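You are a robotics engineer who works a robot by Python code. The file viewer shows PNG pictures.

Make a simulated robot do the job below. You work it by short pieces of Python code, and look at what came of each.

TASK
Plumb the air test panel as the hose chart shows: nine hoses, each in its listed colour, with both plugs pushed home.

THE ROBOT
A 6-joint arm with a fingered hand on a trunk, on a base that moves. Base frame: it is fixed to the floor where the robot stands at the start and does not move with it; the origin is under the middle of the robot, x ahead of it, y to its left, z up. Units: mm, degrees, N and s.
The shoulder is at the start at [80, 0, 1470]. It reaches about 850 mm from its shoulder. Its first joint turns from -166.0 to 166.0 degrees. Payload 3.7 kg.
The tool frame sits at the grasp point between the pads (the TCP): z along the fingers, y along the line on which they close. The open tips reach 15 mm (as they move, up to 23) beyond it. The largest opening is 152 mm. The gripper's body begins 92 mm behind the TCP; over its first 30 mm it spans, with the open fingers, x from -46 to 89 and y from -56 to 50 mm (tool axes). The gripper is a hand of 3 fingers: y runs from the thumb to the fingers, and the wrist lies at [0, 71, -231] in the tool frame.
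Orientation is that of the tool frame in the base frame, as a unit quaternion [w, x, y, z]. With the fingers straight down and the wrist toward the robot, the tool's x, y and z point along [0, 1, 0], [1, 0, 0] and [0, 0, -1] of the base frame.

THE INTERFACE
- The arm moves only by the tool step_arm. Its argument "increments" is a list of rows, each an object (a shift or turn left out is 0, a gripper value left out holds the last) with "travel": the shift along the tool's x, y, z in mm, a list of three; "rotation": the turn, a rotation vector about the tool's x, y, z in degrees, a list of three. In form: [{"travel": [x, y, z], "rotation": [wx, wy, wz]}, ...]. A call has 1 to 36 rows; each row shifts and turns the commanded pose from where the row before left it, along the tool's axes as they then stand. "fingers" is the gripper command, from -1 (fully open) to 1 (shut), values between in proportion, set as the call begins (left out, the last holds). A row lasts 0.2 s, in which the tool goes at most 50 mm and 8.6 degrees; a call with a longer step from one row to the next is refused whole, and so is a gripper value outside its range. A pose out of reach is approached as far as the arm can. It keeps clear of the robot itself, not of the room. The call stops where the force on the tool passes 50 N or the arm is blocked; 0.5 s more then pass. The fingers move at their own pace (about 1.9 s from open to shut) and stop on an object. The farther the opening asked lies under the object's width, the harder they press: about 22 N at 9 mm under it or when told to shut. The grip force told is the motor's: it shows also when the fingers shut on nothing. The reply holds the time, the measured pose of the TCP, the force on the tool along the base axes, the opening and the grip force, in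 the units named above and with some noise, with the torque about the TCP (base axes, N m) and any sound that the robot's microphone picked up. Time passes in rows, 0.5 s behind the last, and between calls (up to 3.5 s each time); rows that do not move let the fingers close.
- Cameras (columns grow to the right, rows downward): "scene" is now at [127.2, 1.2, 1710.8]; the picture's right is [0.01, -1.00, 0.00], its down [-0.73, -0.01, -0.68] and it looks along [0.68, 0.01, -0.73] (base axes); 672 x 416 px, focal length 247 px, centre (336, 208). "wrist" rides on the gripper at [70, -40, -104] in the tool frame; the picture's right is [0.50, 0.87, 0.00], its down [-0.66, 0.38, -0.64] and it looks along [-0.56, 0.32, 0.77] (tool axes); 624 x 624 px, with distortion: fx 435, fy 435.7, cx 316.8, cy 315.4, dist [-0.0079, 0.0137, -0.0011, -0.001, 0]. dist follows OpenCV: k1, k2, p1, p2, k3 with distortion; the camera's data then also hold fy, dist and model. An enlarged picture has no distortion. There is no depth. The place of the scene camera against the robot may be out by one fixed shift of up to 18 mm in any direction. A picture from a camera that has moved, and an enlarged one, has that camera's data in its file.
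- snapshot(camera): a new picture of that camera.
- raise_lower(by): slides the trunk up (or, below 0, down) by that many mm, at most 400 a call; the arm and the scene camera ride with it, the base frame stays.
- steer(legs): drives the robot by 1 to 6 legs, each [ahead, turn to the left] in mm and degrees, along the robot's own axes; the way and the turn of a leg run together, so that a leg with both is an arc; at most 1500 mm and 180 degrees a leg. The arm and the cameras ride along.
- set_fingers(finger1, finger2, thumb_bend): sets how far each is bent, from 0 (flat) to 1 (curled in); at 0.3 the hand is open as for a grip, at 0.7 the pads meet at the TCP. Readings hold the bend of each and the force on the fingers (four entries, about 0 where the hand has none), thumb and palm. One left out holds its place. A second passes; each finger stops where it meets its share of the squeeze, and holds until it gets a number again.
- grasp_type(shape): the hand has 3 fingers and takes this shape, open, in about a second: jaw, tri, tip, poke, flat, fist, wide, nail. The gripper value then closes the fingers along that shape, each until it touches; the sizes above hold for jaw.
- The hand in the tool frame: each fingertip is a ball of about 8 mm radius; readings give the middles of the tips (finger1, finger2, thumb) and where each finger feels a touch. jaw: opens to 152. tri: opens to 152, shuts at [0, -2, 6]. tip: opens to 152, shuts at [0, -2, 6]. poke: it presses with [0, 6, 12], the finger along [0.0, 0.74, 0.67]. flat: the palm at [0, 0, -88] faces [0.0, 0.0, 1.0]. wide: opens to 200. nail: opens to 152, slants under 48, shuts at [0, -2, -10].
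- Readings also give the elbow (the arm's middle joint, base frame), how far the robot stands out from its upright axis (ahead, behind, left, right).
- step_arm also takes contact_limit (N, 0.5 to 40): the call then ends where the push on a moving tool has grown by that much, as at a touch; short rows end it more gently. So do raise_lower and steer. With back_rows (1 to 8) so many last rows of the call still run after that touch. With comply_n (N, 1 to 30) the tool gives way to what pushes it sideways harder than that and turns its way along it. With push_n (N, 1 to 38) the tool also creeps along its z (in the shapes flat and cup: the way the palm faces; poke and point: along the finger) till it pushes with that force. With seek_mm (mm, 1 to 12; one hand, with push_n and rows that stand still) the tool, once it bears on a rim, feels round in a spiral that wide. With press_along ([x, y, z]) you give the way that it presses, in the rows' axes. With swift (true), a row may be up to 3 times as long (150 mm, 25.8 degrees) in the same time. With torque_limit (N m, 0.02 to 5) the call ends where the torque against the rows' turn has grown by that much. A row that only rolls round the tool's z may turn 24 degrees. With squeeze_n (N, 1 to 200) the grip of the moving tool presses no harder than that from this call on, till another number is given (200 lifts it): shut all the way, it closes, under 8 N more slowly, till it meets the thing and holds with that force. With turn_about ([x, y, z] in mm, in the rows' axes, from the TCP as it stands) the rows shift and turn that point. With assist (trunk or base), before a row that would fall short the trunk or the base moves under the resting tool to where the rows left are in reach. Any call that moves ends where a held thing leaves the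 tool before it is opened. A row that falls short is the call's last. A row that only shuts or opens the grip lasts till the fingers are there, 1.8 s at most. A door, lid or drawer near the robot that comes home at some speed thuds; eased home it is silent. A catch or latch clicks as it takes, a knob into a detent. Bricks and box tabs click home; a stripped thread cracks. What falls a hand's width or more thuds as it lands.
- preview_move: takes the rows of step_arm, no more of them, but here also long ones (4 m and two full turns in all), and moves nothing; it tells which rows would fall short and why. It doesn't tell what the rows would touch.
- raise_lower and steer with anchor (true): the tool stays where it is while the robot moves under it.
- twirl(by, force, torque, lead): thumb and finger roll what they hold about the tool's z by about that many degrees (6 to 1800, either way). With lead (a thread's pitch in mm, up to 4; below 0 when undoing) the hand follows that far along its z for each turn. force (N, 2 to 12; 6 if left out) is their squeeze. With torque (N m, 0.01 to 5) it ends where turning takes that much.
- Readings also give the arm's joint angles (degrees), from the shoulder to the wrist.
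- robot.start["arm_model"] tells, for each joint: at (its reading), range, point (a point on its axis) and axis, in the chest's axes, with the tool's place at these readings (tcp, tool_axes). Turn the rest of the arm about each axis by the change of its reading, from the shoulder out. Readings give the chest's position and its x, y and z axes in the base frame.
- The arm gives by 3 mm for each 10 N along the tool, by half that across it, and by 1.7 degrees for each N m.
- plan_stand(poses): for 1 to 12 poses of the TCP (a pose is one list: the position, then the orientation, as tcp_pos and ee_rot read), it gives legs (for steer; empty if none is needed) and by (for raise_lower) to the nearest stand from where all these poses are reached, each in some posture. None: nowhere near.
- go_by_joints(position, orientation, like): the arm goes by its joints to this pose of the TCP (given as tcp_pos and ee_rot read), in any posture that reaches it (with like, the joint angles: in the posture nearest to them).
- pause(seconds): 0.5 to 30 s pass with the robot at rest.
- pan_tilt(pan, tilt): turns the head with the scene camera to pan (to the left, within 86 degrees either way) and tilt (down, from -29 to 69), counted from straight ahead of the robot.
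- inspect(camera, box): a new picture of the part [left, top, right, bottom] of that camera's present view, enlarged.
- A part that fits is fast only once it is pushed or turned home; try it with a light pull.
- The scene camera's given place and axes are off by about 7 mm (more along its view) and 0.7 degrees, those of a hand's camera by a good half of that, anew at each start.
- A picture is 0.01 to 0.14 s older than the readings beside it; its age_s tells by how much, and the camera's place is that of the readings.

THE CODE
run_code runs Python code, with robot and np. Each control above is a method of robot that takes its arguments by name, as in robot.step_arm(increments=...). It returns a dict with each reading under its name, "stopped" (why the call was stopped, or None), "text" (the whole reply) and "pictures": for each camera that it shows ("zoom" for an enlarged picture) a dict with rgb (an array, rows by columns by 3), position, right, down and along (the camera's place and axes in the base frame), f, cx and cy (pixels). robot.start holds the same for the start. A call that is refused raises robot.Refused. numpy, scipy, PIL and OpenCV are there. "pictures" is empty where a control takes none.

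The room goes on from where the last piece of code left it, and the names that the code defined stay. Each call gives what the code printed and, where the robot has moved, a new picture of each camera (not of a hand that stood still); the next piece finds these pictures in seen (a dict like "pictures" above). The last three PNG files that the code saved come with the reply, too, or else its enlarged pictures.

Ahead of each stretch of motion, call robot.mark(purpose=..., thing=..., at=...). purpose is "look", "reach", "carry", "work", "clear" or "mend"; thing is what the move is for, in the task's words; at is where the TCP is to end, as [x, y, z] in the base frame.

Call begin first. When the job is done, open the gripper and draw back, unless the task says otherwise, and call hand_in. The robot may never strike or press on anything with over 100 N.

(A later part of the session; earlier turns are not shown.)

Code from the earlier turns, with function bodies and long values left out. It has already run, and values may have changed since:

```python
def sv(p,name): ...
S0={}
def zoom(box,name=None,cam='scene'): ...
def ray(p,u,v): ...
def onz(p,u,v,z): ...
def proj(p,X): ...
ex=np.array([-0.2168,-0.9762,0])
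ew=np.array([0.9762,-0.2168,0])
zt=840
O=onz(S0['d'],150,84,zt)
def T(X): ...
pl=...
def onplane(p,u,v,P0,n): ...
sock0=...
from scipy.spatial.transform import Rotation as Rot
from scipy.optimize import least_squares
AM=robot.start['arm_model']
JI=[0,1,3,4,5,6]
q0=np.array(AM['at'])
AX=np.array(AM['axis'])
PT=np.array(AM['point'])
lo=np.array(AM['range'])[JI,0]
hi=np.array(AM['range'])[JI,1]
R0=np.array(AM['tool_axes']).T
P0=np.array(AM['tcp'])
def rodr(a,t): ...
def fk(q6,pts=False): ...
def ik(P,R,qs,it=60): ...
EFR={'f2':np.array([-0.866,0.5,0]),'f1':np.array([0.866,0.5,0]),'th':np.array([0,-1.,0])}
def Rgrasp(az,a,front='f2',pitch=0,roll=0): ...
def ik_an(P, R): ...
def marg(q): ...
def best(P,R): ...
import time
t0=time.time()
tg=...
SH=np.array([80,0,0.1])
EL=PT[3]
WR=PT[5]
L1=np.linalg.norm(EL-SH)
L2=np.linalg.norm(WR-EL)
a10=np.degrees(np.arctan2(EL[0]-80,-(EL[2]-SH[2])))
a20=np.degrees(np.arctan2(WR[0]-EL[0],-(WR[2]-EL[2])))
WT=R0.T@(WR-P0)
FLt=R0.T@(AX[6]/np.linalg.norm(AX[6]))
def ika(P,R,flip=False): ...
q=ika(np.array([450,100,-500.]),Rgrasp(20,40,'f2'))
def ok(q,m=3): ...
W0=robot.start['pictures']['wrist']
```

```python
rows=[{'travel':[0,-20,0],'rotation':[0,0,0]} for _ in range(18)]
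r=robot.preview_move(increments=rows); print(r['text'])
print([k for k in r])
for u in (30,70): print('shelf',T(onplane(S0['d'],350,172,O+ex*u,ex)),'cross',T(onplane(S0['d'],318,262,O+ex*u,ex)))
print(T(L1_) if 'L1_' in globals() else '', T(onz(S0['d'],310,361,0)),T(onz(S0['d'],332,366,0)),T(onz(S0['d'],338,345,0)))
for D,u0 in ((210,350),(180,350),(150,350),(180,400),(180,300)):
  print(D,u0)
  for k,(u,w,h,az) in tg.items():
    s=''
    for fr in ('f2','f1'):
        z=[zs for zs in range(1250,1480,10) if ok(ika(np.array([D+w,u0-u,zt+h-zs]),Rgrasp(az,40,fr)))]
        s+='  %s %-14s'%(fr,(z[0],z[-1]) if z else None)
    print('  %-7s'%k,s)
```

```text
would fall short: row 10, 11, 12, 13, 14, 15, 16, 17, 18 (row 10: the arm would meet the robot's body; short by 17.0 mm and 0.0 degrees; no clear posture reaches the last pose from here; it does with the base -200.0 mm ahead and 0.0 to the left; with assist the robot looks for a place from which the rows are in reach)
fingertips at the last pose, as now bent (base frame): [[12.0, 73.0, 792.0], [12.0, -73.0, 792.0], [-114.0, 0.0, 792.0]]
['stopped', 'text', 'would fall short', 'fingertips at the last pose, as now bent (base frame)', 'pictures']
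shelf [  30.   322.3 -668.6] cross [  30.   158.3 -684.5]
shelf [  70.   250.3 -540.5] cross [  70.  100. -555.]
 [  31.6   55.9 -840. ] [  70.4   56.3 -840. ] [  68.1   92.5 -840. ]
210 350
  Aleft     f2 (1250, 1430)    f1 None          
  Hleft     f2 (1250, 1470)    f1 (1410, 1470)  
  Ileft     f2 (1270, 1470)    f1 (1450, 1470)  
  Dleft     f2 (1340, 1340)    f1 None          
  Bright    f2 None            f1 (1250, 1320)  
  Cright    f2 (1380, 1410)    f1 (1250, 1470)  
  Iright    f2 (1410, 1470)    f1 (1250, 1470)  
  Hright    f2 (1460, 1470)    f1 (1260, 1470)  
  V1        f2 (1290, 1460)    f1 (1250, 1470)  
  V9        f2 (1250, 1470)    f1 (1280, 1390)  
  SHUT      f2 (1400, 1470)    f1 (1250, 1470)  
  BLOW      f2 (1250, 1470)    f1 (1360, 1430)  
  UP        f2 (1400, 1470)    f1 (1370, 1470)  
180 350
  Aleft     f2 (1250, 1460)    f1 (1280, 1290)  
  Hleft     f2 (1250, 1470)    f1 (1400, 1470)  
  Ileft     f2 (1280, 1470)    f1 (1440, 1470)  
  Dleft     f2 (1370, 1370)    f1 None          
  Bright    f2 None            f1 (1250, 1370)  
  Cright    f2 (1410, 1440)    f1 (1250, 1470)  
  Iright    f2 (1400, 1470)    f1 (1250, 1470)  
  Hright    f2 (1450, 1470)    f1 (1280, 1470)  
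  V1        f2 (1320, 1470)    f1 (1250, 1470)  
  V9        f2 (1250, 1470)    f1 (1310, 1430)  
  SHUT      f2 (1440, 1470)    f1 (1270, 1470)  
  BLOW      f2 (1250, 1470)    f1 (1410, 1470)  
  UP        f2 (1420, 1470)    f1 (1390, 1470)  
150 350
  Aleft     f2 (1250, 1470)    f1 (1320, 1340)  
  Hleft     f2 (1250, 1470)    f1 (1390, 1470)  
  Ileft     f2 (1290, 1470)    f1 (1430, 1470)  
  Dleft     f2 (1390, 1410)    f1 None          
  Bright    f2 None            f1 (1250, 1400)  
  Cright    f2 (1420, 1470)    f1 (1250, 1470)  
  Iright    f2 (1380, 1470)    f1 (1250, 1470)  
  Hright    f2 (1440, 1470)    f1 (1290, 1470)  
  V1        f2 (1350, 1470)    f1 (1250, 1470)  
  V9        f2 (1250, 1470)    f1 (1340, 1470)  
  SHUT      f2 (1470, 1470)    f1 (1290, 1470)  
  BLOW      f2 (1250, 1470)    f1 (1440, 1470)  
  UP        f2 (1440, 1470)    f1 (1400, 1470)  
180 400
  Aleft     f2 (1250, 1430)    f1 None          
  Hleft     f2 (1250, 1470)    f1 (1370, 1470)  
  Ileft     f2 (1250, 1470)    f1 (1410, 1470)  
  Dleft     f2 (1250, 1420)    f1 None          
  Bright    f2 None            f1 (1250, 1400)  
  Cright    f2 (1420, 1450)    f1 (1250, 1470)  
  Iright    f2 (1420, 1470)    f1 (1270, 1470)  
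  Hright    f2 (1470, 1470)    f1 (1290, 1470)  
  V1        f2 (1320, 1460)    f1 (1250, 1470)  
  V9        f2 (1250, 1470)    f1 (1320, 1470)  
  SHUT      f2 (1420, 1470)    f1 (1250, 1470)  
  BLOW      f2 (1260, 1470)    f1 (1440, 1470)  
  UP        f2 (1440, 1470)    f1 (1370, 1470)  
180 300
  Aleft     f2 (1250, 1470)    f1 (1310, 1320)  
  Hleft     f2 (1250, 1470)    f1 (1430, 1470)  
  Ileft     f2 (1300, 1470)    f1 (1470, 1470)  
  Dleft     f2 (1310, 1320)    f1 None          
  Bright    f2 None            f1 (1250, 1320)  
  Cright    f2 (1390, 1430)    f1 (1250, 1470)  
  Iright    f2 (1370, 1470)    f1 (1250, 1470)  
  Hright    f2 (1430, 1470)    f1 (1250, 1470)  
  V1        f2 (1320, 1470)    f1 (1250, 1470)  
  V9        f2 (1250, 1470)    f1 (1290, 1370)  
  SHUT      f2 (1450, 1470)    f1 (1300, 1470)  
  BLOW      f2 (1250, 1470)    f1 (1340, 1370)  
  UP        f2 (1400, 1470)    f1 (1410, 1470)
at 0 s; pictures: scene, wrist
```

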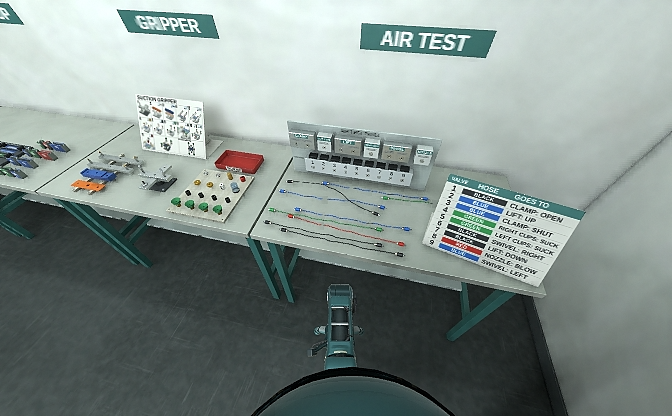

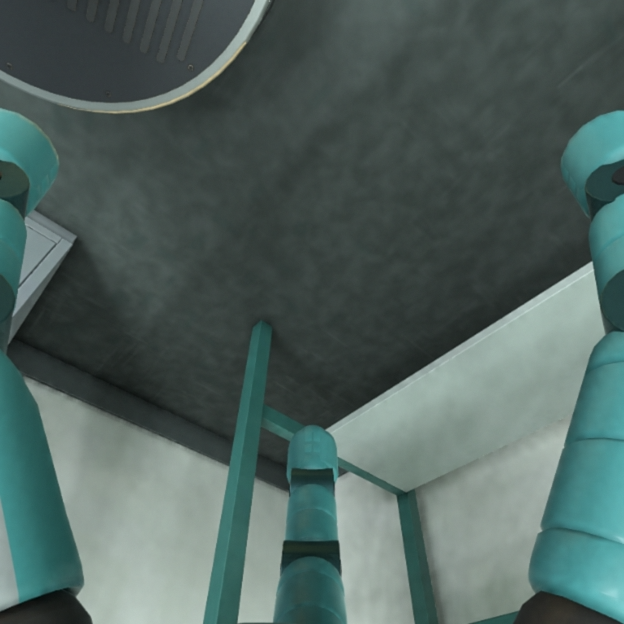

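```python
from scipy.spatial.transform import Slerp
ST={'r':robot.start}
def qR(q): return Rot.from_quat([q[1],q[2],q[3],q[0]]).as_matrix()
def Rq(R):
    x,y,z,w=Rot.from_matrix(R).as_quat(); return [w,x,y,z]
def cur():
    r=ST['r']; return np.array(r['tcp_pos'],float),qR(r['ee_rot'])
def show(r):
    print('t',r['time_s'],'stop',r['stopped'],'tcp',r['tcp_pos'],'F',r['ft_force'],'M',r['moment'],'bend',r['bend'],'ff',r['finger forces'])
    print('   tips',r['fingertips'],'q',r['joint angles'],'chest',r['chest position'],'base',r['robot x, y, heading'])
    for l in r['text'].split('\n'):
        if any(w in l.lower() for w in ('sound','click','thud','touch','felt','short','left the','seek','sank','heard')): print('   !',l)
def rec(r,quiet=False):
    ST['r']=r
    if not quiet: show(r)
    return r
def dense(poses,round_mm=0):
    # poses: list of (P,R); returns finely sampled path with rounded corners
    Ps=[];Qs=[]
    for (P0_,R0_),(P1_,R1_) in zip(poses[:-1],poses[1:]):
        ang=np.degrees(np.linalg.norm(Rot.from_matrix(R1_@R0_.T).as_rotvec()))
        n=max(2,int(max(np.linalg.norm(P1_-P0_),ang*5.5)/1.0))
        t=np.linspace(0,1,n,endpoint=False)
        Ps.append(P0_+t[:,None]*(P1_-P0_)); Qs.append(Slerp([0,1],Rot.from_matrix([R0_,R1_]))(t).as_quat())
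    Ps.append(poses[-1][0][None]);Qs.append(Rot.from_matrix(poses[-1][1]).as_quat()[None])
    Ps=np.vstack(Ps);Qs=np.vstack(Qs)
    for i in range(1,len(Qs)):
        if Qs[i]@Qs[i-1]<0: Qs[i]*=-1
    if round_mm>0 and len(poses)>2:
        X=np.hstack([Ps,Qs]);C=np.vstack([np.zeros(7),np.cumsum(X,0)]);Y=X.copy();N=len(X)
        for i in range(N):
            k=int(min(round_mm,i,N-1-i)); Y[i]=(C[i+k+1]-C[i-k])/(2*k+1)
        Ps=Y[:,:3];Qs=Y[:,3:]/np.linalg.norm(Y[:,3:],axis=1)[:,None]
    return Ps,Qs
def sample(poses,v=40,round_mm=30,ease=True):
    Ps,Qs=dense(poses,round_mm); Rs=Rot.from_quat(Qs)
    ds=np.maximum(np.linalg.norm(np.diff(Ps,axis=0),axis=1),5.5*np.degrees((Rs[1:]*Rs[:-1].inv()).magnitude()))
    s=np.r_[0,np.cumsum(ds+1e-9)];L=s[-1]
    n=1
    while True:
        w=np.minimum(1,np.minimum((np.arange(n)+1)/2.5,(n-np.arange(n))/3.0)) if ease else np.ones(n)
        if w.sum()*v>=L: break
        n+=1
    ss=np.cumsum(w)/w.sum()*L
    out=[]
    sl=Slerp(s,Rs)
    for x in ss:
        x=min(x,L); out.append((np.array([np.interp(x,s,Ps[:,i]) for i in range(3)]),sl(x).as_matrix()))
    return out
def torows(start,seq):
    P,R=start;rows=[]
    for P1,R1 in seq:
        rows.append({'travel':[float(x) for x in R.T@(P1-P)],'rotation':[float(x) for x in np.degrees(Rot.from_matrix(R.T@R1).as_rotvec())]})
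        P,R=P1,R1
    return rows
def chest():
    r=ST['r']; return np.array(r['chest position'],float),np.array(r['chest axes'],float).T
def qof(P,R,dz=0):
    c,A=chest(); h=np.radians(ST['r']['robot x, y, heading'][2]); A=rodr(np.array([0,0,1.]),h)
    return ika(A.T@(P-c-np.array([0,0,dz])),A.T@R)
def check(seq,dz=0,verbose=False):
    qs=[qof(P,R,dz) for P,R in seq]
    if any(q is None for q in qs): print('unreachable rows',[i for i,q in enumerate(qs) if q is None]); return False
    qs=np.array(qs); m=min(marg(q) for q in qs)
    print('rows',len(seq),'margin %.1f'%m,'qmin',qs.min(0).round(),'qmax',qs.max(0).round(),'maxstep',np.abs(np.diff(qs,axis=0)).max().round(1) if len(qs)>1 else 0)
    if verbose: print(qs.round())
    return m>0
Ph=np.array([350,190,1000.]);Rh=Rgrasp(65,40,'f2')
seq=sample([cur(),(np.array([350,90,920.]),Slerp([0,1],Rot.from_matrix([cur()[1],Rh]))(0.5).as_matrix()),(Ph,Rh)])
check(seq,verbose=True)
print(robot.preview_move(increments=torows(cur(),seq))['text'])
```

```text
rows 20 margin -2.5 qmin [ -33.  -16.   69.  -25. -118.  -82.] qmax [ -1.   7. 128.  -1. -80.  -1.] maxstep 6.5
[[  -1.    7.   69.   -1. -114.   -1.]
 [  -4.    4.   74.   -3. -115.   -4.]
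 [  -7.    2.   81.   -5. -117.   -8.]
 [ -10.   -0.   87.   -8. -117.  -12.]
 [ -13.   -2.   92.  -10. -118.  -17.]
 [ -15.   -4.   97.  -13. -117.  -21.]
 [ -18.   -5.  101.  -15. -117.  -26.]
 [ -20.   -6.  105.  -17. -116.  -30.]
 [ -22.   -8.  109.  -19. -114.  -35.]
 [ -24.   -9.  113.  -21. -113.  -39.]
 [ -26.  -10.  115.  -22. -110.  -44.]
 [ -28.  -11.  118.  -23. -107.  -48.]
 [ -30.  -12.  120.  -24. -104.  -52.]
 [ -31.  -13.  122.  -25. -100.  -56.]
 [ -32.  -14.  123.  -25.  -96.  -61.]
 [ -33.  -15.  125.  -25.  -92.  -66.]
 [ -33.  -16.  126.  -24.  -88.  -71.]
 [ -33.  -16.  127.  -22.  -84.  -76.]
 [ -33.  -16.  128.  -21.  -82.  -80.]
 [ -33.  -16.  128.  -20.  -80.  -82.]]
would fall short: row 3, 4, 6 (row 3: joint 5 at its end (1 is at the shoulder); short by 19.0 mm and 7.0 degrees; another posture of the arm reaches the last pose; with assist the robot looks for a place from which the rows are in reach)
fingertips at the last pose, as now bent (base frame): [[272.0, 195.0, 969.0], [379.0, 252.0, 1050.0], [404.0, 134.0, 969.0]]
at 0 s; pictures: scene, wrist
```

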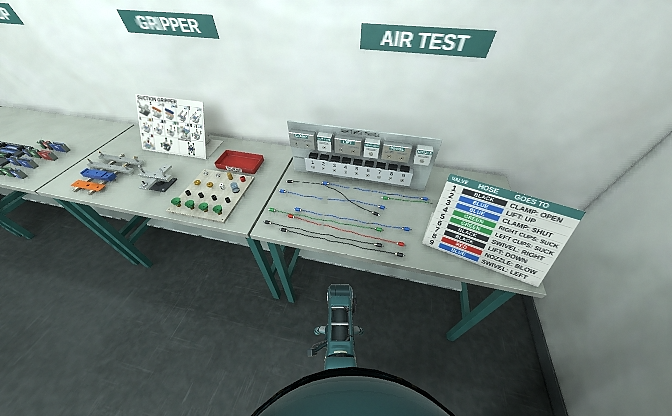

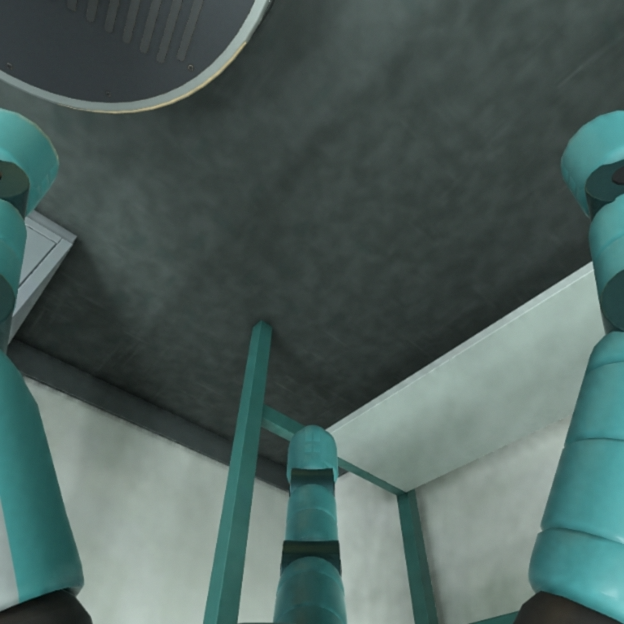

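```python
def fkw(q,dz=0):
    c,_=chest(); h=np.radians(ST['r']['robot x, y, heading'][2]); A=rodr(np.array([0,0,1.]),h)
    p,r=fk(q); U,_,Vt=np.linalg.svd(A@r); return c+np.array([0,0,dz])+A@p,U@Vt
def jposes(A,B,n=12):
    qa,qb=qof(*A),qof(*B)
    return [A]+[fkw(qa+(qb-qa)*t) for t in np.linspace(0,1,n+1)[1:-1]]+[B]
def run(seq,quiet=False,**kw):
    rows=torows(cur(),seq); r=None
    while rows:
        r=robot.step_arm(increments=rows[:36],**kw); rows=rows[36:]; kw.pop('fingers',None)
        rec(r,quiet=quiet or bool(rows))
        if r['stopped']: 
            print('STOPPED',r['stopped']); break
    return r
seq=sample(jposes(cur(),(Ph,Rh)))
print(check(seq), [s[0].round() for s in seq[::4]])
pv=robot.preview_move(increments=torows(cur(),seq)); print(pv['would fall short'])
if not pv['would fall short'] or 'no' in str(pv['would fall short'])[:4].lower():
    robot.mark(purpose='reach',thing='first hose plug (lift the hand over bench height)',at=list(Ph))
    r=run(seq,fingers=0.5)
    print(r['text'])
```

```text
rows 20 margin 2.4 qmin [ -33.  -16.   67.  -20. -113.  -82.] qmax [ -1.   7. 128.  -0. -80.  -2.] maxstep 4.6
True [array([335.,   4., 799.]), array([371.,  50., 821.]), array([388., 101., 860.]), array([383., 146., 911.]), array([363., 179., 969.])]
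Traceback (most recent call last):
  File "code12", line 17, in <module>
    pv=robot.preview_move(increments=torows(cur(),seq)); print(pv['would fall short'])
                                                               ~~^^^^^^^^^^^^^^^^^^^^
KeyError: 'would fall short'
at 0 s; pictures: scene, wrist
```

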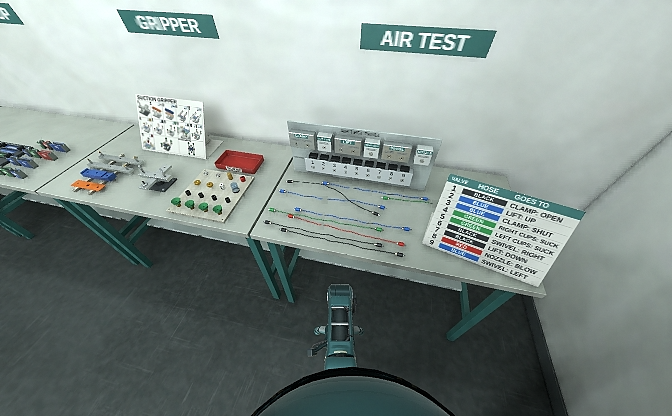

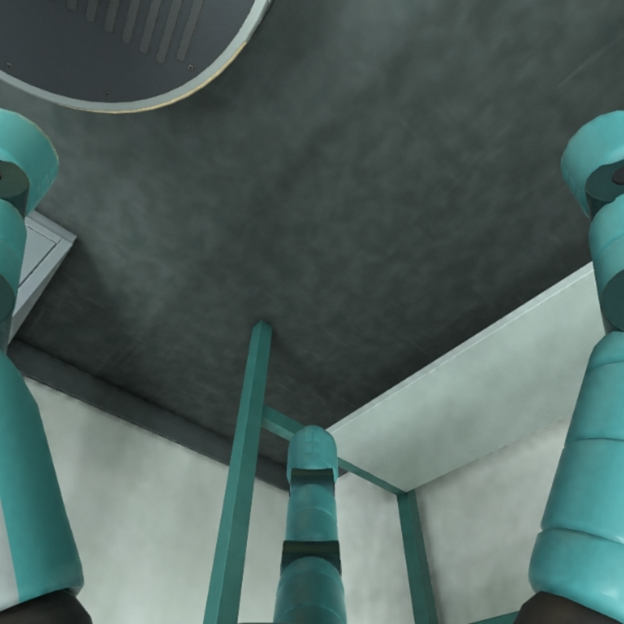

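```python
print(pv['text'])
robot.mark(purpose='reach',thing='first hose plug (lift the hand over bench height)',at=[float(x) for x in Ph])
r=run(seq,fingers=0.5)
print(r['text'])
```

```text
every row is in reach
fingertips at the last pose, as now bent (base frame): [[272.0, 195.0, 969.0], [379.0, 252.0, 1050.0], [404.0, 134.0, 969.0]]
t 4.5 stop None tcp [351.4, 190.6, 1000.8] F [0.3, -0.9, 0.0] M [-0.03, 0.02, 0.01] bend [0.6, 0.6, 0.6] ff [0.0, 0.0, 0.0, 0.0, 0.0, 0.1]
   tips [[22.8, 13.1, 5.4], [-23.6, 12.9, 6.4], [-0.3, -27.5, 6.3]] q [-33.6, -15.9, 0.0, 128.5, -21.0, -81.0, -81.7] chest [-0.6, -0.9, 1470.8] base [2.8, 2.7, 0.0]
time_s: 4.5
tcp_pos: [351.4, 190.6, 1000.8]
ee_rot: [0.232, -0.282, 0.897, 0.249]
ft_force: [0.3, -0.9, 0.0]
moment: [-0.03, 0.02, 0.01]
finger_gap: 36.9
finger_force: 0.0
shape: jaw
bend: [0.6, 0.6, 0.6]
finger forces: [0.0, 0.0, 0.0, 0.0, 0.0, 0.1]
fingertips: [[22.8, 13.1, 5.4], [-23.6, 12.9, 6.4], [-0.3, -27.5, 6.3]]
joint angles: [-33.6, -15.9, 0.0, 128.5, -21.0, -81.0, -81.7]
elbow: [30.2, -32.2, 1130.8]
joints allow a turn about the tool's z of: [50.0, -30.0]
trunk travel left (down, up): [-831.0, 9.0]
robot x, y, heading: [2.8, 2.7, 0.0]
stands out: [392.0, 268.0, 304.0, 304.0]
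chest position: [-0.6, -0.9, 1470.8]
chest axes: [[1.0, 0.0, 0.0], [0.0, 1.0, -0.0001], [0.0, 0.0001, 1.0]]
head pan, tilt: [0.7, 47.2]
at 4 s; pictures: scene, wrist
```

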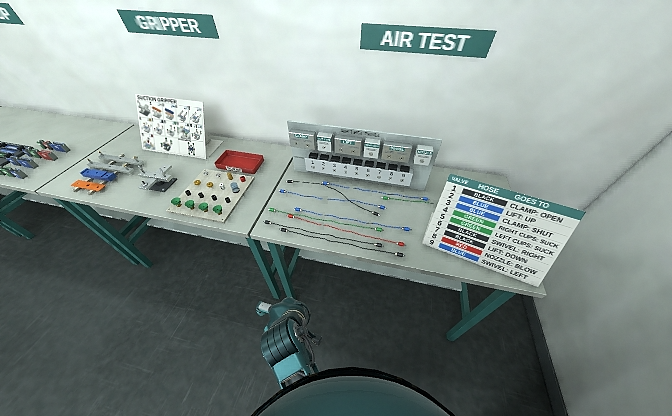

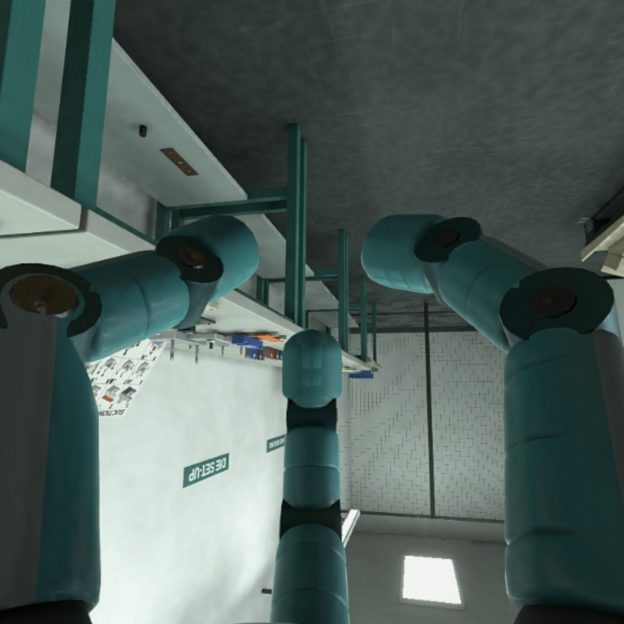

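```python
def toolcam(p,r=None):
    P,R=cur() if r is None else (np.array(r['tcp_pos']),qR(r['ee_rot']))
    q=dict(p); q['position']=R.T@(np.array(p['position'])-P)
    for k in ('right','down','along'): q[k]=R.T@np.array(p[k])
    return q
wp=seen['wrist']; tc=toolcam(wp)
np.set_printoptions(precision=3); print(tc['position'],tc['right'],tc['down'],tc['along']); np.set_printoptions(precision=1)
for t in ST['r']['fingertips']: print(t,proj(tc,t))
for x in (8,10,12): print(x,'thumb PIP',onplane(tc,43,294,np.array([x,0,0.]),np.array([1.,0,0])),'DIP',onplane(tc,192,259,np.array([x,0,0.]),np.array([1.,0,0])),'MCP',onplane(tc,43,640,np.array([x,0,0.]),np.array([1.,0,0])))
W1=wp
# table edge from this view
zoom([0,150,200,350],'w1.png',cam='wrist')
zoom([250,285,330,400],'hand.png')
def drive(legs,x=0,y=0,h=0):
    for a,t in legs:
        t=np.radians(t)
        if abs(t)<1e-6: x+=a*np.cos(h);y+=a*np.sin(h)
        else: x+=a/t*(np.sin(h+t)-np.sin(h)); y-=a/t*(np.cos(h+t)-np.cos(h)); h+=t
    return np.array([x,y,np.degrees(h)])
goal=O+ex*375-ew*200
print(goal)
s=least_squares(lambda v:drive([(v[0],v[1]),(v[0],v[2])],2.8,2.7)-np.array([goal[0],goal[1],-12.52]),[250,20,-30]); print(s.x)
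```

```text
[  68.774  -39.418 -106.118] [0.501 0.866 0.001] [-0.662  0.383 -0.644] [-0.558  0.322  0.765]
[22.8, 13.1, 5.4] [393.4 242.9]
[-23.6, 12.9, 6.4] [314.4 340. ]
[-0.3, -27.5, 6.3] [234.8 240.3]
8 thumb PIP [  8.  -56.9 -48.6] DIP [  8.  -37.  -22.4] MCP [  8.  -36.5 -93.4]
10 thumb PIP [ 10.  -56.3 -50.5] DIP [ 10.  -37.1 -25.2] MCP [ 10.  -36.6 -93.8]
12 thumb PIP [ 12.  -55.7 -52.3] DIP [ 12.  -37.2 -27.9] MCP [ 12.  -36.7 -94.2]
[490.4  59.4 840. ]
[248.   19.5 -32. ]
at 4 s; pictures: w1.png, hand.png
```

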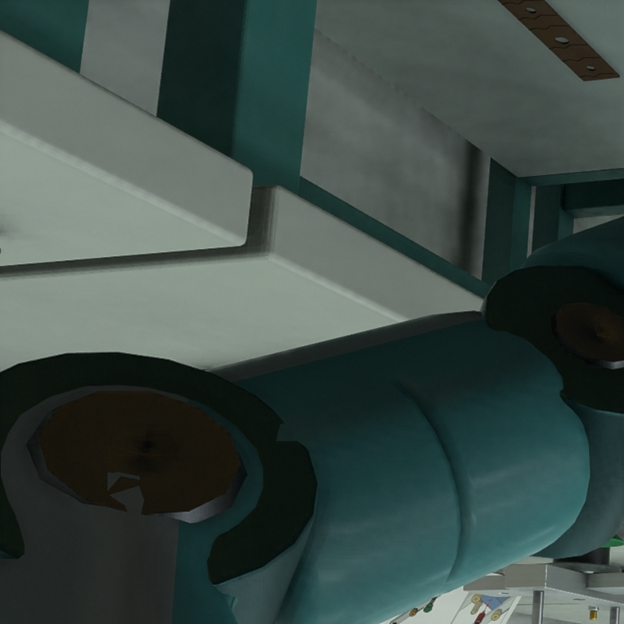

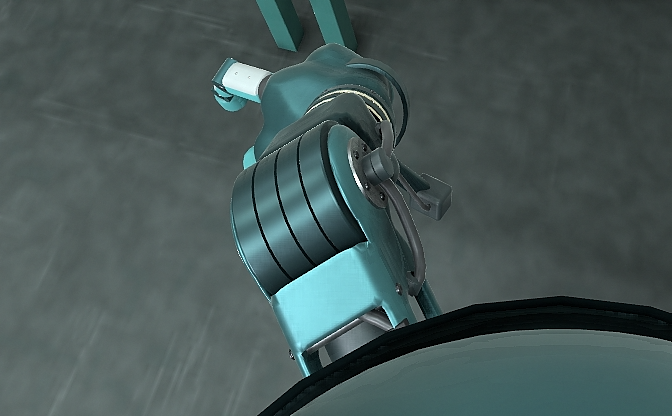

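```python
def tri(rays):
    A=np.zeros((3,3));b=np.zeros(3)
    for o,d in rays:
        M=np.eye(3)-np.outer(d,d);A+=M;b+=M@o
    X=np.linalg.solve(A,b)
    return X,[round(float(np.linalg.norm(np.cross(X-o,d))),1) for o,d in rays]
X,res=tri([ray(W1,245/3.12,150+245/3.12),ray(S0['d'],150,84)]);print(X,res)
zt=X[2]; O=onz(S0['d'],150,84,zt)
goal=O+ex*370-ew*200
s=least_squares(lambda v:drive([(v[0],v[1]),(v[0],v[2])],2.8,2.7)-np.array([goal[0],goal[1],-12.52]),[250,20,-30]); print(goal,s.x)
```

```text
[758.1 385.6 845.3] [7.6, 7.6]
[487.6  61.9 845.3] [246.9  20.2 -32.7]
at 4 s; pictures: none, as the robot has not moved
```

```python
Rg=rodr(np.array([0,0,1.]),np.radians(-12.52))
robot.mark(purpose='reach',thing='air test panel and hoses',at=[float(x) for x in np.array([goal[0],goal[1],0])+Rg@Ph])
r=rec(robot.steer(legs=[[float(s.x[0]),float(s.x[1])],[float(s.x[0]),float(s.x[2])]]))
print(r['text'])
```

```text
t 8.3 stop None tcp [865.5, 170.0, 999.8] F [0.9, 0.1, 0.2] M [0.01, -0.03, -0.01] bend [0.6, 0.6, 0.6] ff [0.0, 0.1, 0.0, 0.0, 0.0, 0.0]
   tips [[22.8, 13.1, 5.4], [-23.6, 12.9, 6.4], [-0.3, -27.5, 6.3]] q [-33.5, -15.8, 0.0, 128.4, -20.8, -81.1, -81.6] chest [479.2, 60.5, 1470.0] base [484.5, 63.3, -12.2]
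time_s: 8.3
tcp_pos: [865.5, 170.0, 999.8]
ee_rot: [0.257, -0.182, 0.923, 0.223]
ft_force: [0.9, 0.1, 0.2]
moment: [0.01, -0.03, -0.01]
finger_gap: 36.9
finger_force: 0.0
shape: jaw
bend: [0.6, 0.6, 0.6]
finger forces: [0.0, 0.1, 0.0, 0.0, 0.0, 0.0]
fingertips: [[22.8, 13.1, 5.4], [-23.6, 12.9, 6.4], [-0.3, -27.5, 6.3]]
joint angles: [-33.5, -15.8, 0.0, 128.4, -20.8, -81.1, -81.6]
elbow: [500.0, 23.6, 1133.5]
trunk travel left (down, up): [-831.0, 9.0]
robot x, y, heading: [484.5, 63.3, -12.2]
stands out: [393.0, 268.0, 304.0, 304.0]
chest position: [479.2, 60.5, 1470.0]
chest axes: [[0.9765, -0.2154, -0.0011], [0.2154, 0.9765, 0.0004], [0.001, -0.0006, 1.0]]
head pan, tilt: [0.7, 47.2]
at 8 s; pictures: scene, wrist
```

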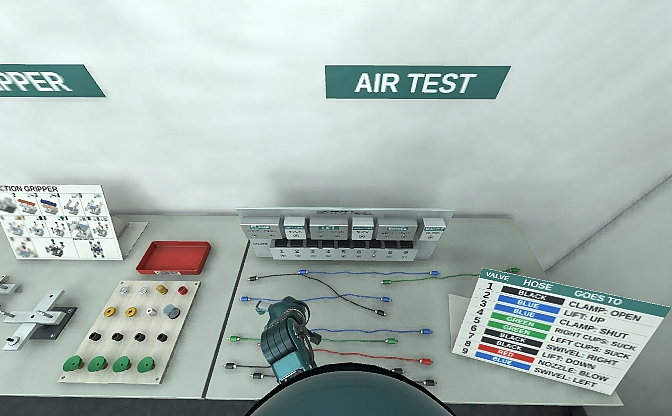

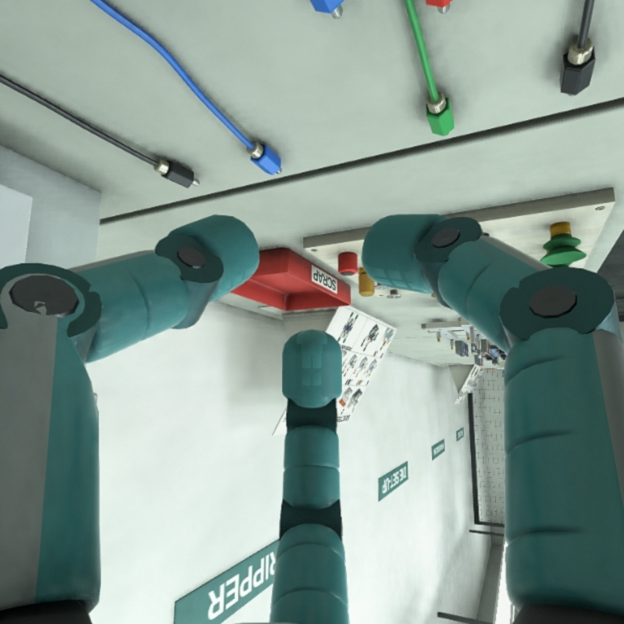

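```python
def qof(P,R,dz=0):
    c,A=chest(); return ika(A.T@(P-c-np.array([0,0,dz])),A.T@R)
def fkw(q,dz=0):
    c,A=chest(); p,r=fk(q); U,_,Vt=np.linalg.svd(A@r); return c+np.array([0,0,dz])+A@p,U@Vt
print(qof(*cur()))
S1={'w':seen['wrist'],'s':seen['scene']}
S1['p1']=zoom([235,200,347,290],'p1.png')
S1['p2']=zoom([345,200,457,290],'p2.png')
S1['hs']=zoom([215,255,545,400],'hs.png')
```

```text
[-32.8 -15.4 127.9 -20.6 -80.8 -82.2]
at 8 s; pictures: p1.png, p2.png, hs.png
```

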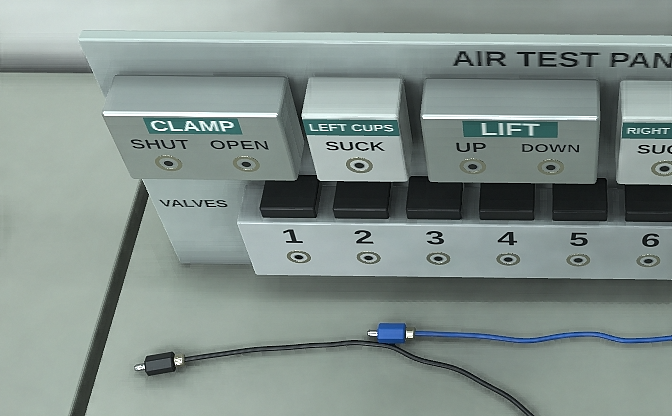

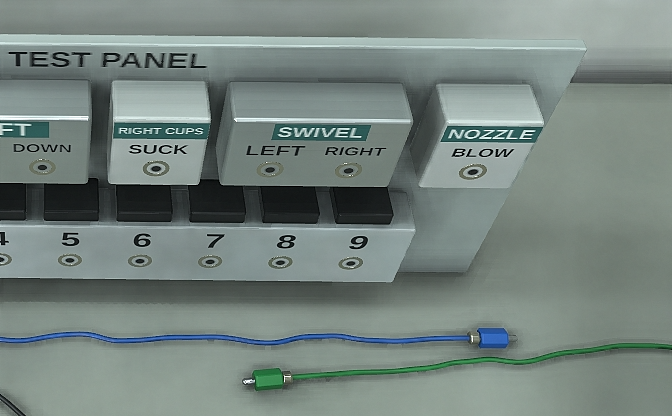

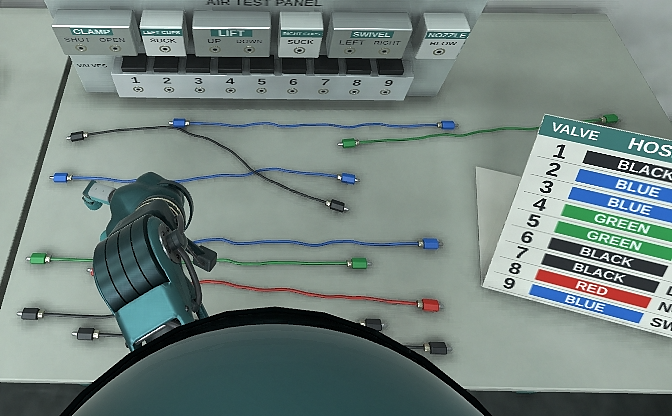

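```python
sock1={'V1':('p1',299,257),'V2':('p1',369,258),'V3':('p1',438,258.5),'V4':('p1',508,259),'V5':('p1',578,260),'V6':('p2',140,261),'V7':('p2',210,261.5),'V8':('p2',280,262),'V9':('p2',351,263),
'SHUT':('p1',168,163),'OPEN':('p1',245,164),'LCUP':('p1',359,165),'UP':('p1',472,166),'DOWN':('p1',551,167),'RCUP':('p2',156,168),'SWL':('p2',269,170),'SWR':('p2',348,171),'BLOW':('p2',473,172)}
SK={}
for k in sock0:
    a,b=sock0[k],sock1[k]
    X,res=tri([ray(S0[a[0]],*a[1:]),ray(S1[b[0]],*b[1:])]);SK[k]=X;print(k,X,T(X),res)
pl1=dict(A=((77,136),(338,205)),B=((180,123),(447,125)),C=((60,177),(349,178)),D=((348,144),(609,119)),E=((38,259),(359,263)),F=(None,(431,244)),G=(None,(430,305)),H=((30,314),None),I=((86,334),(438,348)))
for k in pl:
    for i in (0,1):
        if pl1[k][i] and not(k=='D' and i==1):
            X,res=tri([ray(S0['hs'],*pl[k][i]),ray(S1['hs'],*pl1[k][i])]);print(k,i,X,T(X),res)
S1['z1']=zoom([520,10,624,114],'z1.png',cam='wrist')
S1['z2']=zoom([210,110,314,214],'z2.png',cam='wrist')
S1['z3']=zoom([228,265,284,300],'z3.png')
```

```text
V1 [1106.9  124.5  948.4] [174.7 391.  103.2] [2.5, 2.5]
V2 [1094.    71.5  949.8] [229.2 389.9 104.5] [2.3, 2.3]
V3 [1083.9   19.   948. ] [282.6 391.4 102.7] [1.7, 1.7]
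V4 [1073.2  -34.1  946.7] [336.8 392.5 101.5] [1.5, 1.5]
V5 [1061.4  -86.7  946.6] [390.7 392.4 101.3] [1.5, 1.5]
V6 [1049.  -139.8  947.4] [445.2 391.8 102.1] [1.1, 1.1]
V7 [1039.2 -193.5  944.6] [499.8 393.9  99.3] [0.8, 0.8]
V8 [1028.3 -247.   943.9] [554.3 394.8  98.6] [0.3, 0.3]
V9 [1015.7 -299.7  945. ] [608.5 393.9  99.7] [0.5, 0.5]
SHUT [1119.1  193.9 1073. ] [104.3 387.8 227.7] [2.6, 2.6]
OPEN [1106.8  141.2 1073.5] [158.4 387.3 228.3] [2.0, 2.0]
LCUP [1090.6   64.3 1072.6] [236.9 388.1 227.3] [1.8, 1.8]
UP [1074.7  -12.7 1071.3] [315.5 389.4 226.1] [0.9, 0.9]
DOWN [1062.9  -65.5 1071.1] [369.7 389.2 225.8] [1.2, 1.2]
RCUP [1047.1 -142.7 1069.7] [448.4 390.6 224.4] [0.7, 0.7]
SWL [1029.6 -219.  1070.1] [526.8 390.  224.8] [0.0, 0.0]
SWR [1017.7 -272.  1070.2] [581.1 389.8 225. ] [0.1, 0.1]
BLOW [1000.6 -357.2 1068.3] [668.  391.7 223. ] [0.4, 0.4]
A 0 [1079.7  245.9  876.3] [ 62.1 338.2  31. ] [2.1, 2.1]
A 1 [ 870.  -171.7  874.3] [515.1 224.   29. ] [2.1, 2.1]
B 0 [1065.3   63.1  880. ] [243.6 363.8  34.7] [2.5, 2.5]
B 1 [ 966.5 -415.5  873.3] [732.3 371.   28. ] [0.9, 0.9]
C 0 [1010.4  273.6  874.1] [ 50.  264.4  28.8] [2.6, 2.6]
C 1 [ 908.9 -204.9  874. ] [539.2 269.1  28.8] [1.5, 1.5]
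D 0 [ 967.4 -225.1  874.5] [546.2 330.6  29.2] [0.2, 0.2]
E 0 [888.2 302.7 869.5] [ 48.1 138.9  24.2] [2.9, 2.9]
E 1 [ 783.1 -176.9  867.9] [539.1 140.3  22.6] [1.6, 1.6]
F 1 [ 785.1 -295.1  871.2] [654.1 167.9  25.9] [1.4, 1.4]
G 1 [ 709.9 -258.8  867.5] [634.9  86.6  22.2] [1.0, 1.0]
H 0 [816.  308.9 869.3] [57.7 67.  24.1] [2.9, 2.9]
I 0 [775.1 230.4 869. ] [143.2  44.2  23.7] [3.0, 3.0]
I 1 [ 660.1 -246.9  865.5] [634.1  35.4  20.2] [1.5, 1.5]
at 8 s; pictures: z1.png, z2.png, z3.png
```

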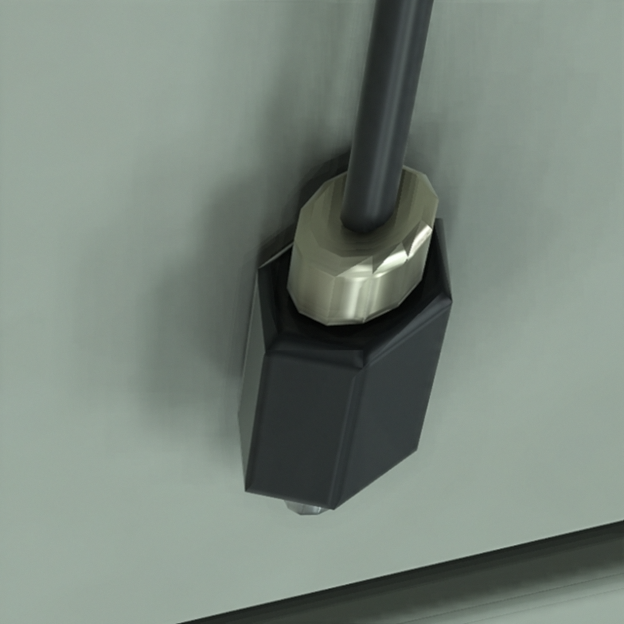

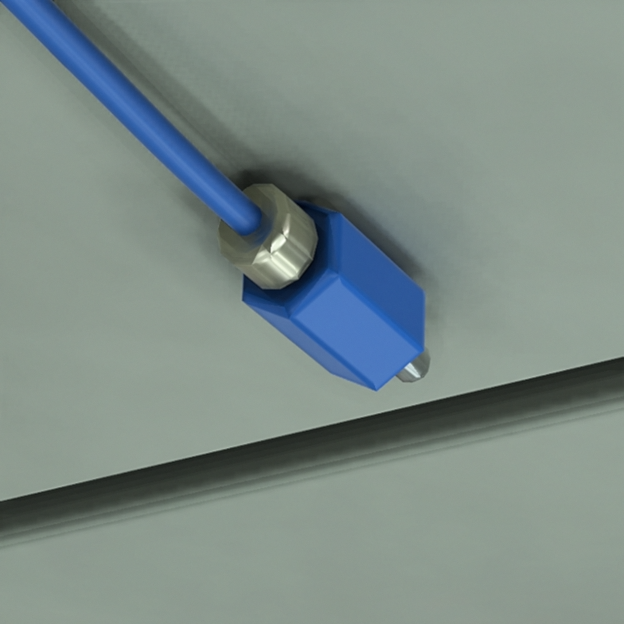

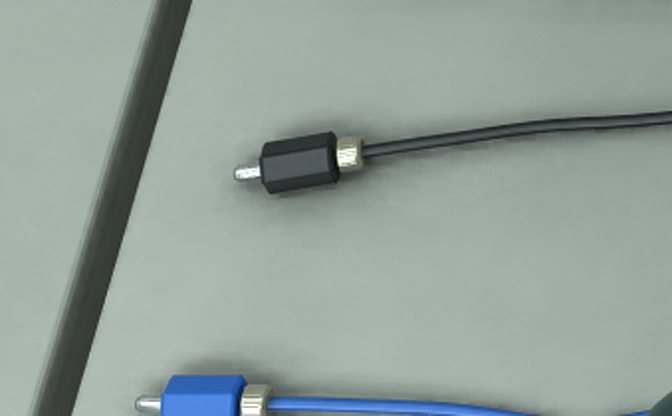

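```python
np.set_printoptions(precision=4)
for i in range(4):
    r=robot.snapshot(camera='wrist'); p=r['pictures']['wrist']; print(p['position'],p['along'],p['right'],r.get('tcp_pos'),r.get('ee_rot'),r.get('time_s'))
print(S1['w']['position'],S1['w']['along'],S1['z1']['position'])
for i in range(2):
    r=robot.snapshot(camera='scene'); p=r['pictures']['scene']; print(p['position'],p['along'],p['right'])
print(S1['s']['position'],S1['hs']['position'],list(r.keys()))
np.set_printoptions(precision=1)
S1['f1']=zoom([340,190,444,294],'f1.png',cam='wrist')
S1['th']=zoom([180,190,284,294],'th.png',cam='wrist')
S1['f2']=zoom([262,310,366,414],'f2.png',cam='wrist')
```

```text
[ 784.8   69.6 1029.7] [ 0.602   0.7789 -0.1761] [-0.7914  0.6113 -0.0016] None None None
[ 784.8   69.6 1029.7] [ 0.602   0.7789 -0.1761] [-0.7914  0.6113 -0.0016] None None None
[ 784.8   69.6 1029.7] [ 0.602   0.7789 -0.1761] [-0.7914  0.6113 -0.0016] None None None
[ 784.8   69.6 1029.7] [ 0.602   0.7789 -0.1761] [-0.7914  0.6113 -0.0016] None None None
[ 784.8   69.6 1029.7] [ 0.602   0.7789 -0.1761] [ 784.8   69.6 1029.7]
[ 605.4   33.1 1710.7] [ 0.6641 -0.1378 -0.7348] [-0.2036 -0.9791 -0.0004]
[ 605.4   33.1 1710.7] [ 0.6641 -0.1378 -0.7348] [-0.2036 -0.9791 -0.0004]
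[ 605.4   33.1 1710.7] [ 605.4   33.1 1710.7] ['stopped', 'text', 'taken', 'pictures']
at 8 s; pictures: f1.png, th.png, f2.png
```

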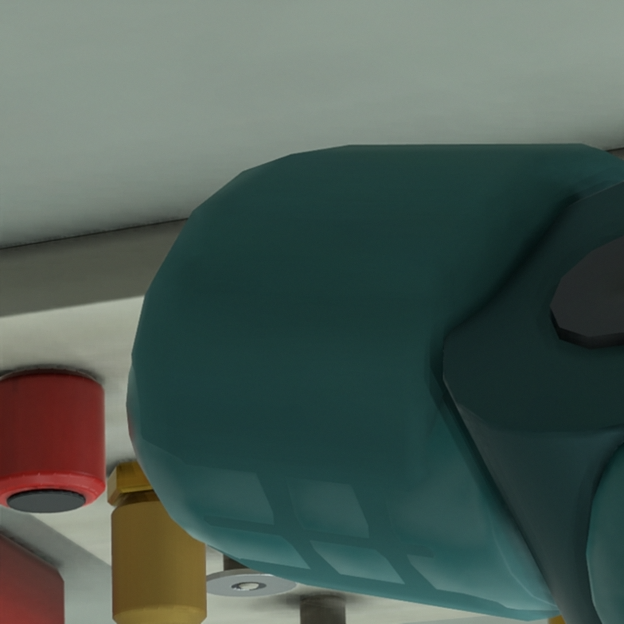

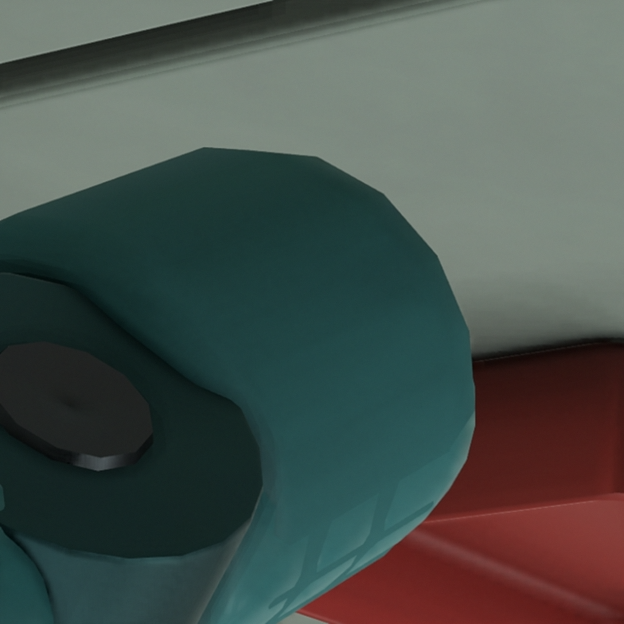

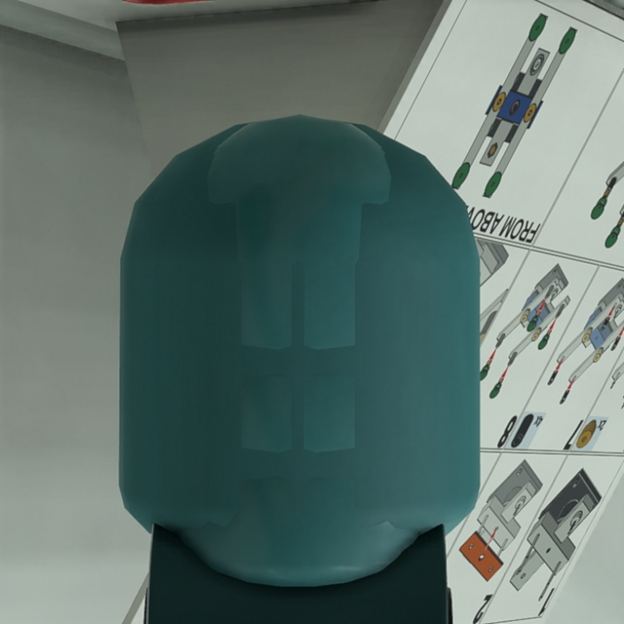

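```python
print(toolcam(S1['w'])['position'])
def corr(p,x):
    # x: translation (3, camera frame, mm) + rotation (3, deg)
    Rc=np.array([p['right'],p['down'],p['along']]).T
    U,_,Vt=np.linalg.svd(Rc); Rc=U@Vt
    q=dict(p); q['position']=np.array(p['position'])+Rc@x[:3]
    Rn=Rc@Rot.from_rotvec(np.radians(x[3:6])).as_matrix()
    q['right'],q['down'],q['along']=Rn.T
    return q
obs=[]  # (camera kind, picture, point name, u, v, sigma px)
for k in sock0:
    a,b=sock0[k],sock1[k]; obs+= [('s',S0[a[0]],k,a[1],a[2],1.0),('s',S1[b[0]],k,b[1],b[2],1.0)]
for k in pl:
    for i in (0,1):
        if pl1[k][i] and not(k=='D' and i==1):
            obs+=[('s',S0['hs'],k+'LR'[i],*pl[k][i],1.0),('s',S1['hs'],k+'LR'[i],*pl1[k][i],1.0)]
obs+=[('w',S1['z1'],'HL',345,372,8),('w',S1['z2'],'CL',335,295,8),('w',S1['w'],'AL',179,174,1.5),('w',S1['w'],'EL',440,117,1.5),('s',S1['z3'],'AL',299,163,2),('s',S1['p1'],'BL',392,333,1.5),('s',S1['p2'],'BR',493,338,1.5),('s',S1['p2'],'DL',268,379,1.5)]
plugs=sorted({o[2] for o in obs if o[2] not in sock0})
socks=list(sock0)
def unpack(x):
    xs,xw=x[:6],x[6:12]; zt_,zv,zu,ang,wv,wu=x[12:18]; od=x[18:21]
    e1=np.array([np.sin(np.radians(ang)),-np.cos(np.radians(ang)),0]);e2=np.array([np.cos(np.radians(ang)),np.sin(np.radians(ang)),0])
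    pts={}
    for i,k in enumerate(socks): pts[k]=e1*x[21+i]+e2*(wv if k[0]=='V' else wu)+np.array([0,0,zv if k[0]=='V' else zu])
    for i,k in enumerate(plugs): pts[k]=np.array([x[39+2*i],x[40+2*i],zt_+8])
    return xs,xw,od,pts
def resid(x):
    xs,xw,od,pts=unpack(x); R=[]
    for c,p,k,u,v,sg in obs:
        q=corr(p,xs if c=='s' else xw); X=pts[k]
        if p['position'][0]<200: X=rodr(np.array([0,0,1.]),np.radians(od[2]))@X+np.array([od[0],od[1],0])
        R+=list((proj(q,X)-[u,v])/sg)
    R+=list(xs/[9,9,11,.5,.5,.5])+list(xw/[2.5,2.5,3,.3,.3,.3])+list(od/[4,4,.3])
    return np.array(R)
x0=np.r_[np.zeros(12),850,930,1060,-12.5,1060,1060,0,0,0,[SK[k]@ex for k in socks],np.ravel([onz(S0['hs'],*pl[k[0]]['LR'.index(k[1])],860)[:2] for k in plugs])]
sol=least_squares(resid,x0); xs,xw,od,pts=unpack(sol.x)
cov=np.linalg.inv(sol.jac.T@sol.jac)
np.set_printoptions(precision=2)
print(sol.cost,len(sol.fun),xs,xw,od,sol.x[12:18],np.sqrt(np.diag(cov))[:21])
print(sol.x[21:39],np.diff(sol.x[21:30]))
np.set_printoptions(precision=1)
for k in plugs: print(k,pts[k],pts[k]@ex,pts[k]@ew)
```

```text
[  70.3  -37.9 -105.4]
10.127395763958424 159 [-4.5   2.2  -7.09 -0.88 -0.03  0.17] [-0.5  -0.19 -0.27 -0.07  0.01 -0.21] [-0.77  0.3  -0.06] [ 850.14  926.93 1052.18  -12.71 1046.37 1046.29] [4.33 4.09 5.29 0.09 0.22 0.29 2.43 2.44 2.87 0.29 0.28 0.24 3.49 3.59
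 3.32 0.37 4.46 4.49 3.54 2.83 0.1 ]
[-372.74 -317.5  -262.63 -207.35 -152.48  -97.11  -41.86   13.3    68.41
 -445.18 -390.19 -309.53 -229.12 -173.88  -93.79  -14.12   41.09  128.69] [55.24 54.87 55.28 54.87 55.37 55.26 55.16 55.11]
AL [1070.6  256.8  858.1] -482.83007951399844 989.4531202819561
AR [ 857.3 -166.5  858.1] -23.367747070283244 872.9573462822302
BL [1058.9   71.5  858.1] -299.34103986785067 1018.1899688590399
BR [ 952.5 -412.7  858.1] 196.33399074140667 1019.2666609211486
CL [999.6 283.8 858.1] -493.7209636904545 914.3035453834983
CR [ 896.1 -200.1  858.1] 1.0510968574983683 918.1572918831249
DL [ 955.8 -221.3  858.1] 8.788079657208176 980.9979064403088
EL [875.3 313.  858.1] -495.29399057933864 786.5730378384966
ER [ 766.8 -170.7  858.1] 0.3612903963267381 785.5596586743292
FR [ 770.  -290.7  858.1] 116.84392392319212 814.6742835716844
GR [ 693.  -253.3  858.1] 96.97554949022994 731.4601348739488
HL [801.8 320.1 858.1] -486.2680111254592 713.283884606999
IL [760.6 240.4 858.1] -399.5662955905204 690.3966465904557
IR [ 642.4 -240.7  858.1] 95.73769323656501 679.3472887527411
at 8 s; pictures: none, as the robot has not moved
```

```python
XS,XW=xs.copy(),xw.copy(); PTS=dict(pts); ZT=850.
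ANG=-12.65
def frame(ang):
    a=np.radians(ang); return np.array([np.sin(a),-np.cos(a),0]),np.array([np.cos(a),np.sin(a),0])
E1,E2=frame(ANG); WF=np.mean([pts[k]@E2 for k in socks]); UP_=np.array([0,0,1.])
def B(u,d,h): return E1*(u-540)+E2*(WF-d)+UP_*(ZT+h)
def U(X): X=np.asarray(X); return np.stack([X@E1+540,WF-X@E2,X[...,2]-ZT],-1)
def cs(p): return corr(p,XS)
def cw(p): return corr(p,XW)
for k in socks: print(k,U(pts[k]))
p=cs(S1['z3']); tip=U(onz(p,234,173,858)); rear=U(onz(p,363,151,858)); print('A',tip,rear,np.linalg.norm(tip-rear),np.degrees(np.arctan2(rear[0]-tip[0],rear[1]-tip[1])))
print('body ends',U(onz(p,262,168,858)),U(onz(p,336,157,858)))
p=cs(S1['p1'])
for nm,(a,b) in dict(vTL=(238,219),vBL=(256,275),clampTL=(103,111),clampBL=(131,179),clampBR=(300,179)).items(): print(nm,U(onplane(p,a,b,B(0,0,0),E2)))
print('plate foot L',U(onz(p,179,265,ZT)))
p=cs(S1['p2'])
for nm,(a,b) in dict(vTR=(415,228),vBR=(393,282),nzTR=(545,121),nzBR=(512,187),nzBL=(418,187)).items(): print(nm,U(onplane(p,a,b,B(0,0,0),E2)))
print('plate foot R',U(onz(p,466,273,ZT)))
robot.mark(purpose='reach',thing='black hose plug (shape the pinch)',at=ST['r']['tcp_pos'])
r=rec(robot.set_fingers(finger2=1.0))
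```

```text
V1 [168.3  -0.3  76.9]
V2 [223.6  -0.2  76.9]
V3 [278.4  -0.1  76.9]
V4 [333.7  -0.1  76.9]
V5 [388.6  -0.   76.9]
V6 [444.    0.   76.9]
V7 [499.2   0.1  76.9]
V8 [554.4   0.1  76.9]
V9 [609.5   0.2  76.9]
SHUT [ 95.9  -0.3 202.2]
OPEN [150.9  -0.2 202.2]
LCUP [231.5  -0.1 202.2]
UP [311.9  -0.  202.2]
DOWN [367.2   0.  202.2]
RCUP [447.3   0.1 202.2]
SWL [526.9   0.2 202.2]
SWR [582.2   0.2 202.2]
BLOW [669.8   0.3 202.2]
A [35.4 61.6  8. ] [73.9 53.8  8. ] 39.28168156692519 101.47393876634843
body ends [43.7 59.9  8. ] [65.9 55.9  8. ]
vTL [131.4   0.  131. ]
vBL [129.2   0.   48.4]
clampTL [ 67.2   0.  261.7]
clampBL [ 64.4   0.  182.4]
clampBR [186.9   0.  184.5]
plate foot L [ 46.7 -36.8   0. ]
vTR [647.1   0.  128.4]
vBR [649.    0.   48.5]
nzTR [700.9   0.  260.4]
nzBR [702.7   0.  183.5]
nzBL [636.1   0.  182.3]
plate foot R [729.6 -37.4  -0. ]
t 9.6 stop None tcp [862.0, 170.7, 1000.9] F [-0.3, 0.2, -0.2] M [0.04, 0.01, -0.02] bend [0.6, 0.85, 0.6] ff [0.0, 0.0, 0.1, 0.0, 0.0, 0.0]
   tips [[22.8, 13.1, 5.4], [13.6, -7.1, -18.1], [-0.3, -27.5, 6.3]] q [-33.5, -15.8, 0.0, 128.4, -20.8, -81.1, -81.6] chest [479.6, 60.3, 1470.6] base [484.5, 63.3, -12.2]
at 10 s; pictures: scene, wrist
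```

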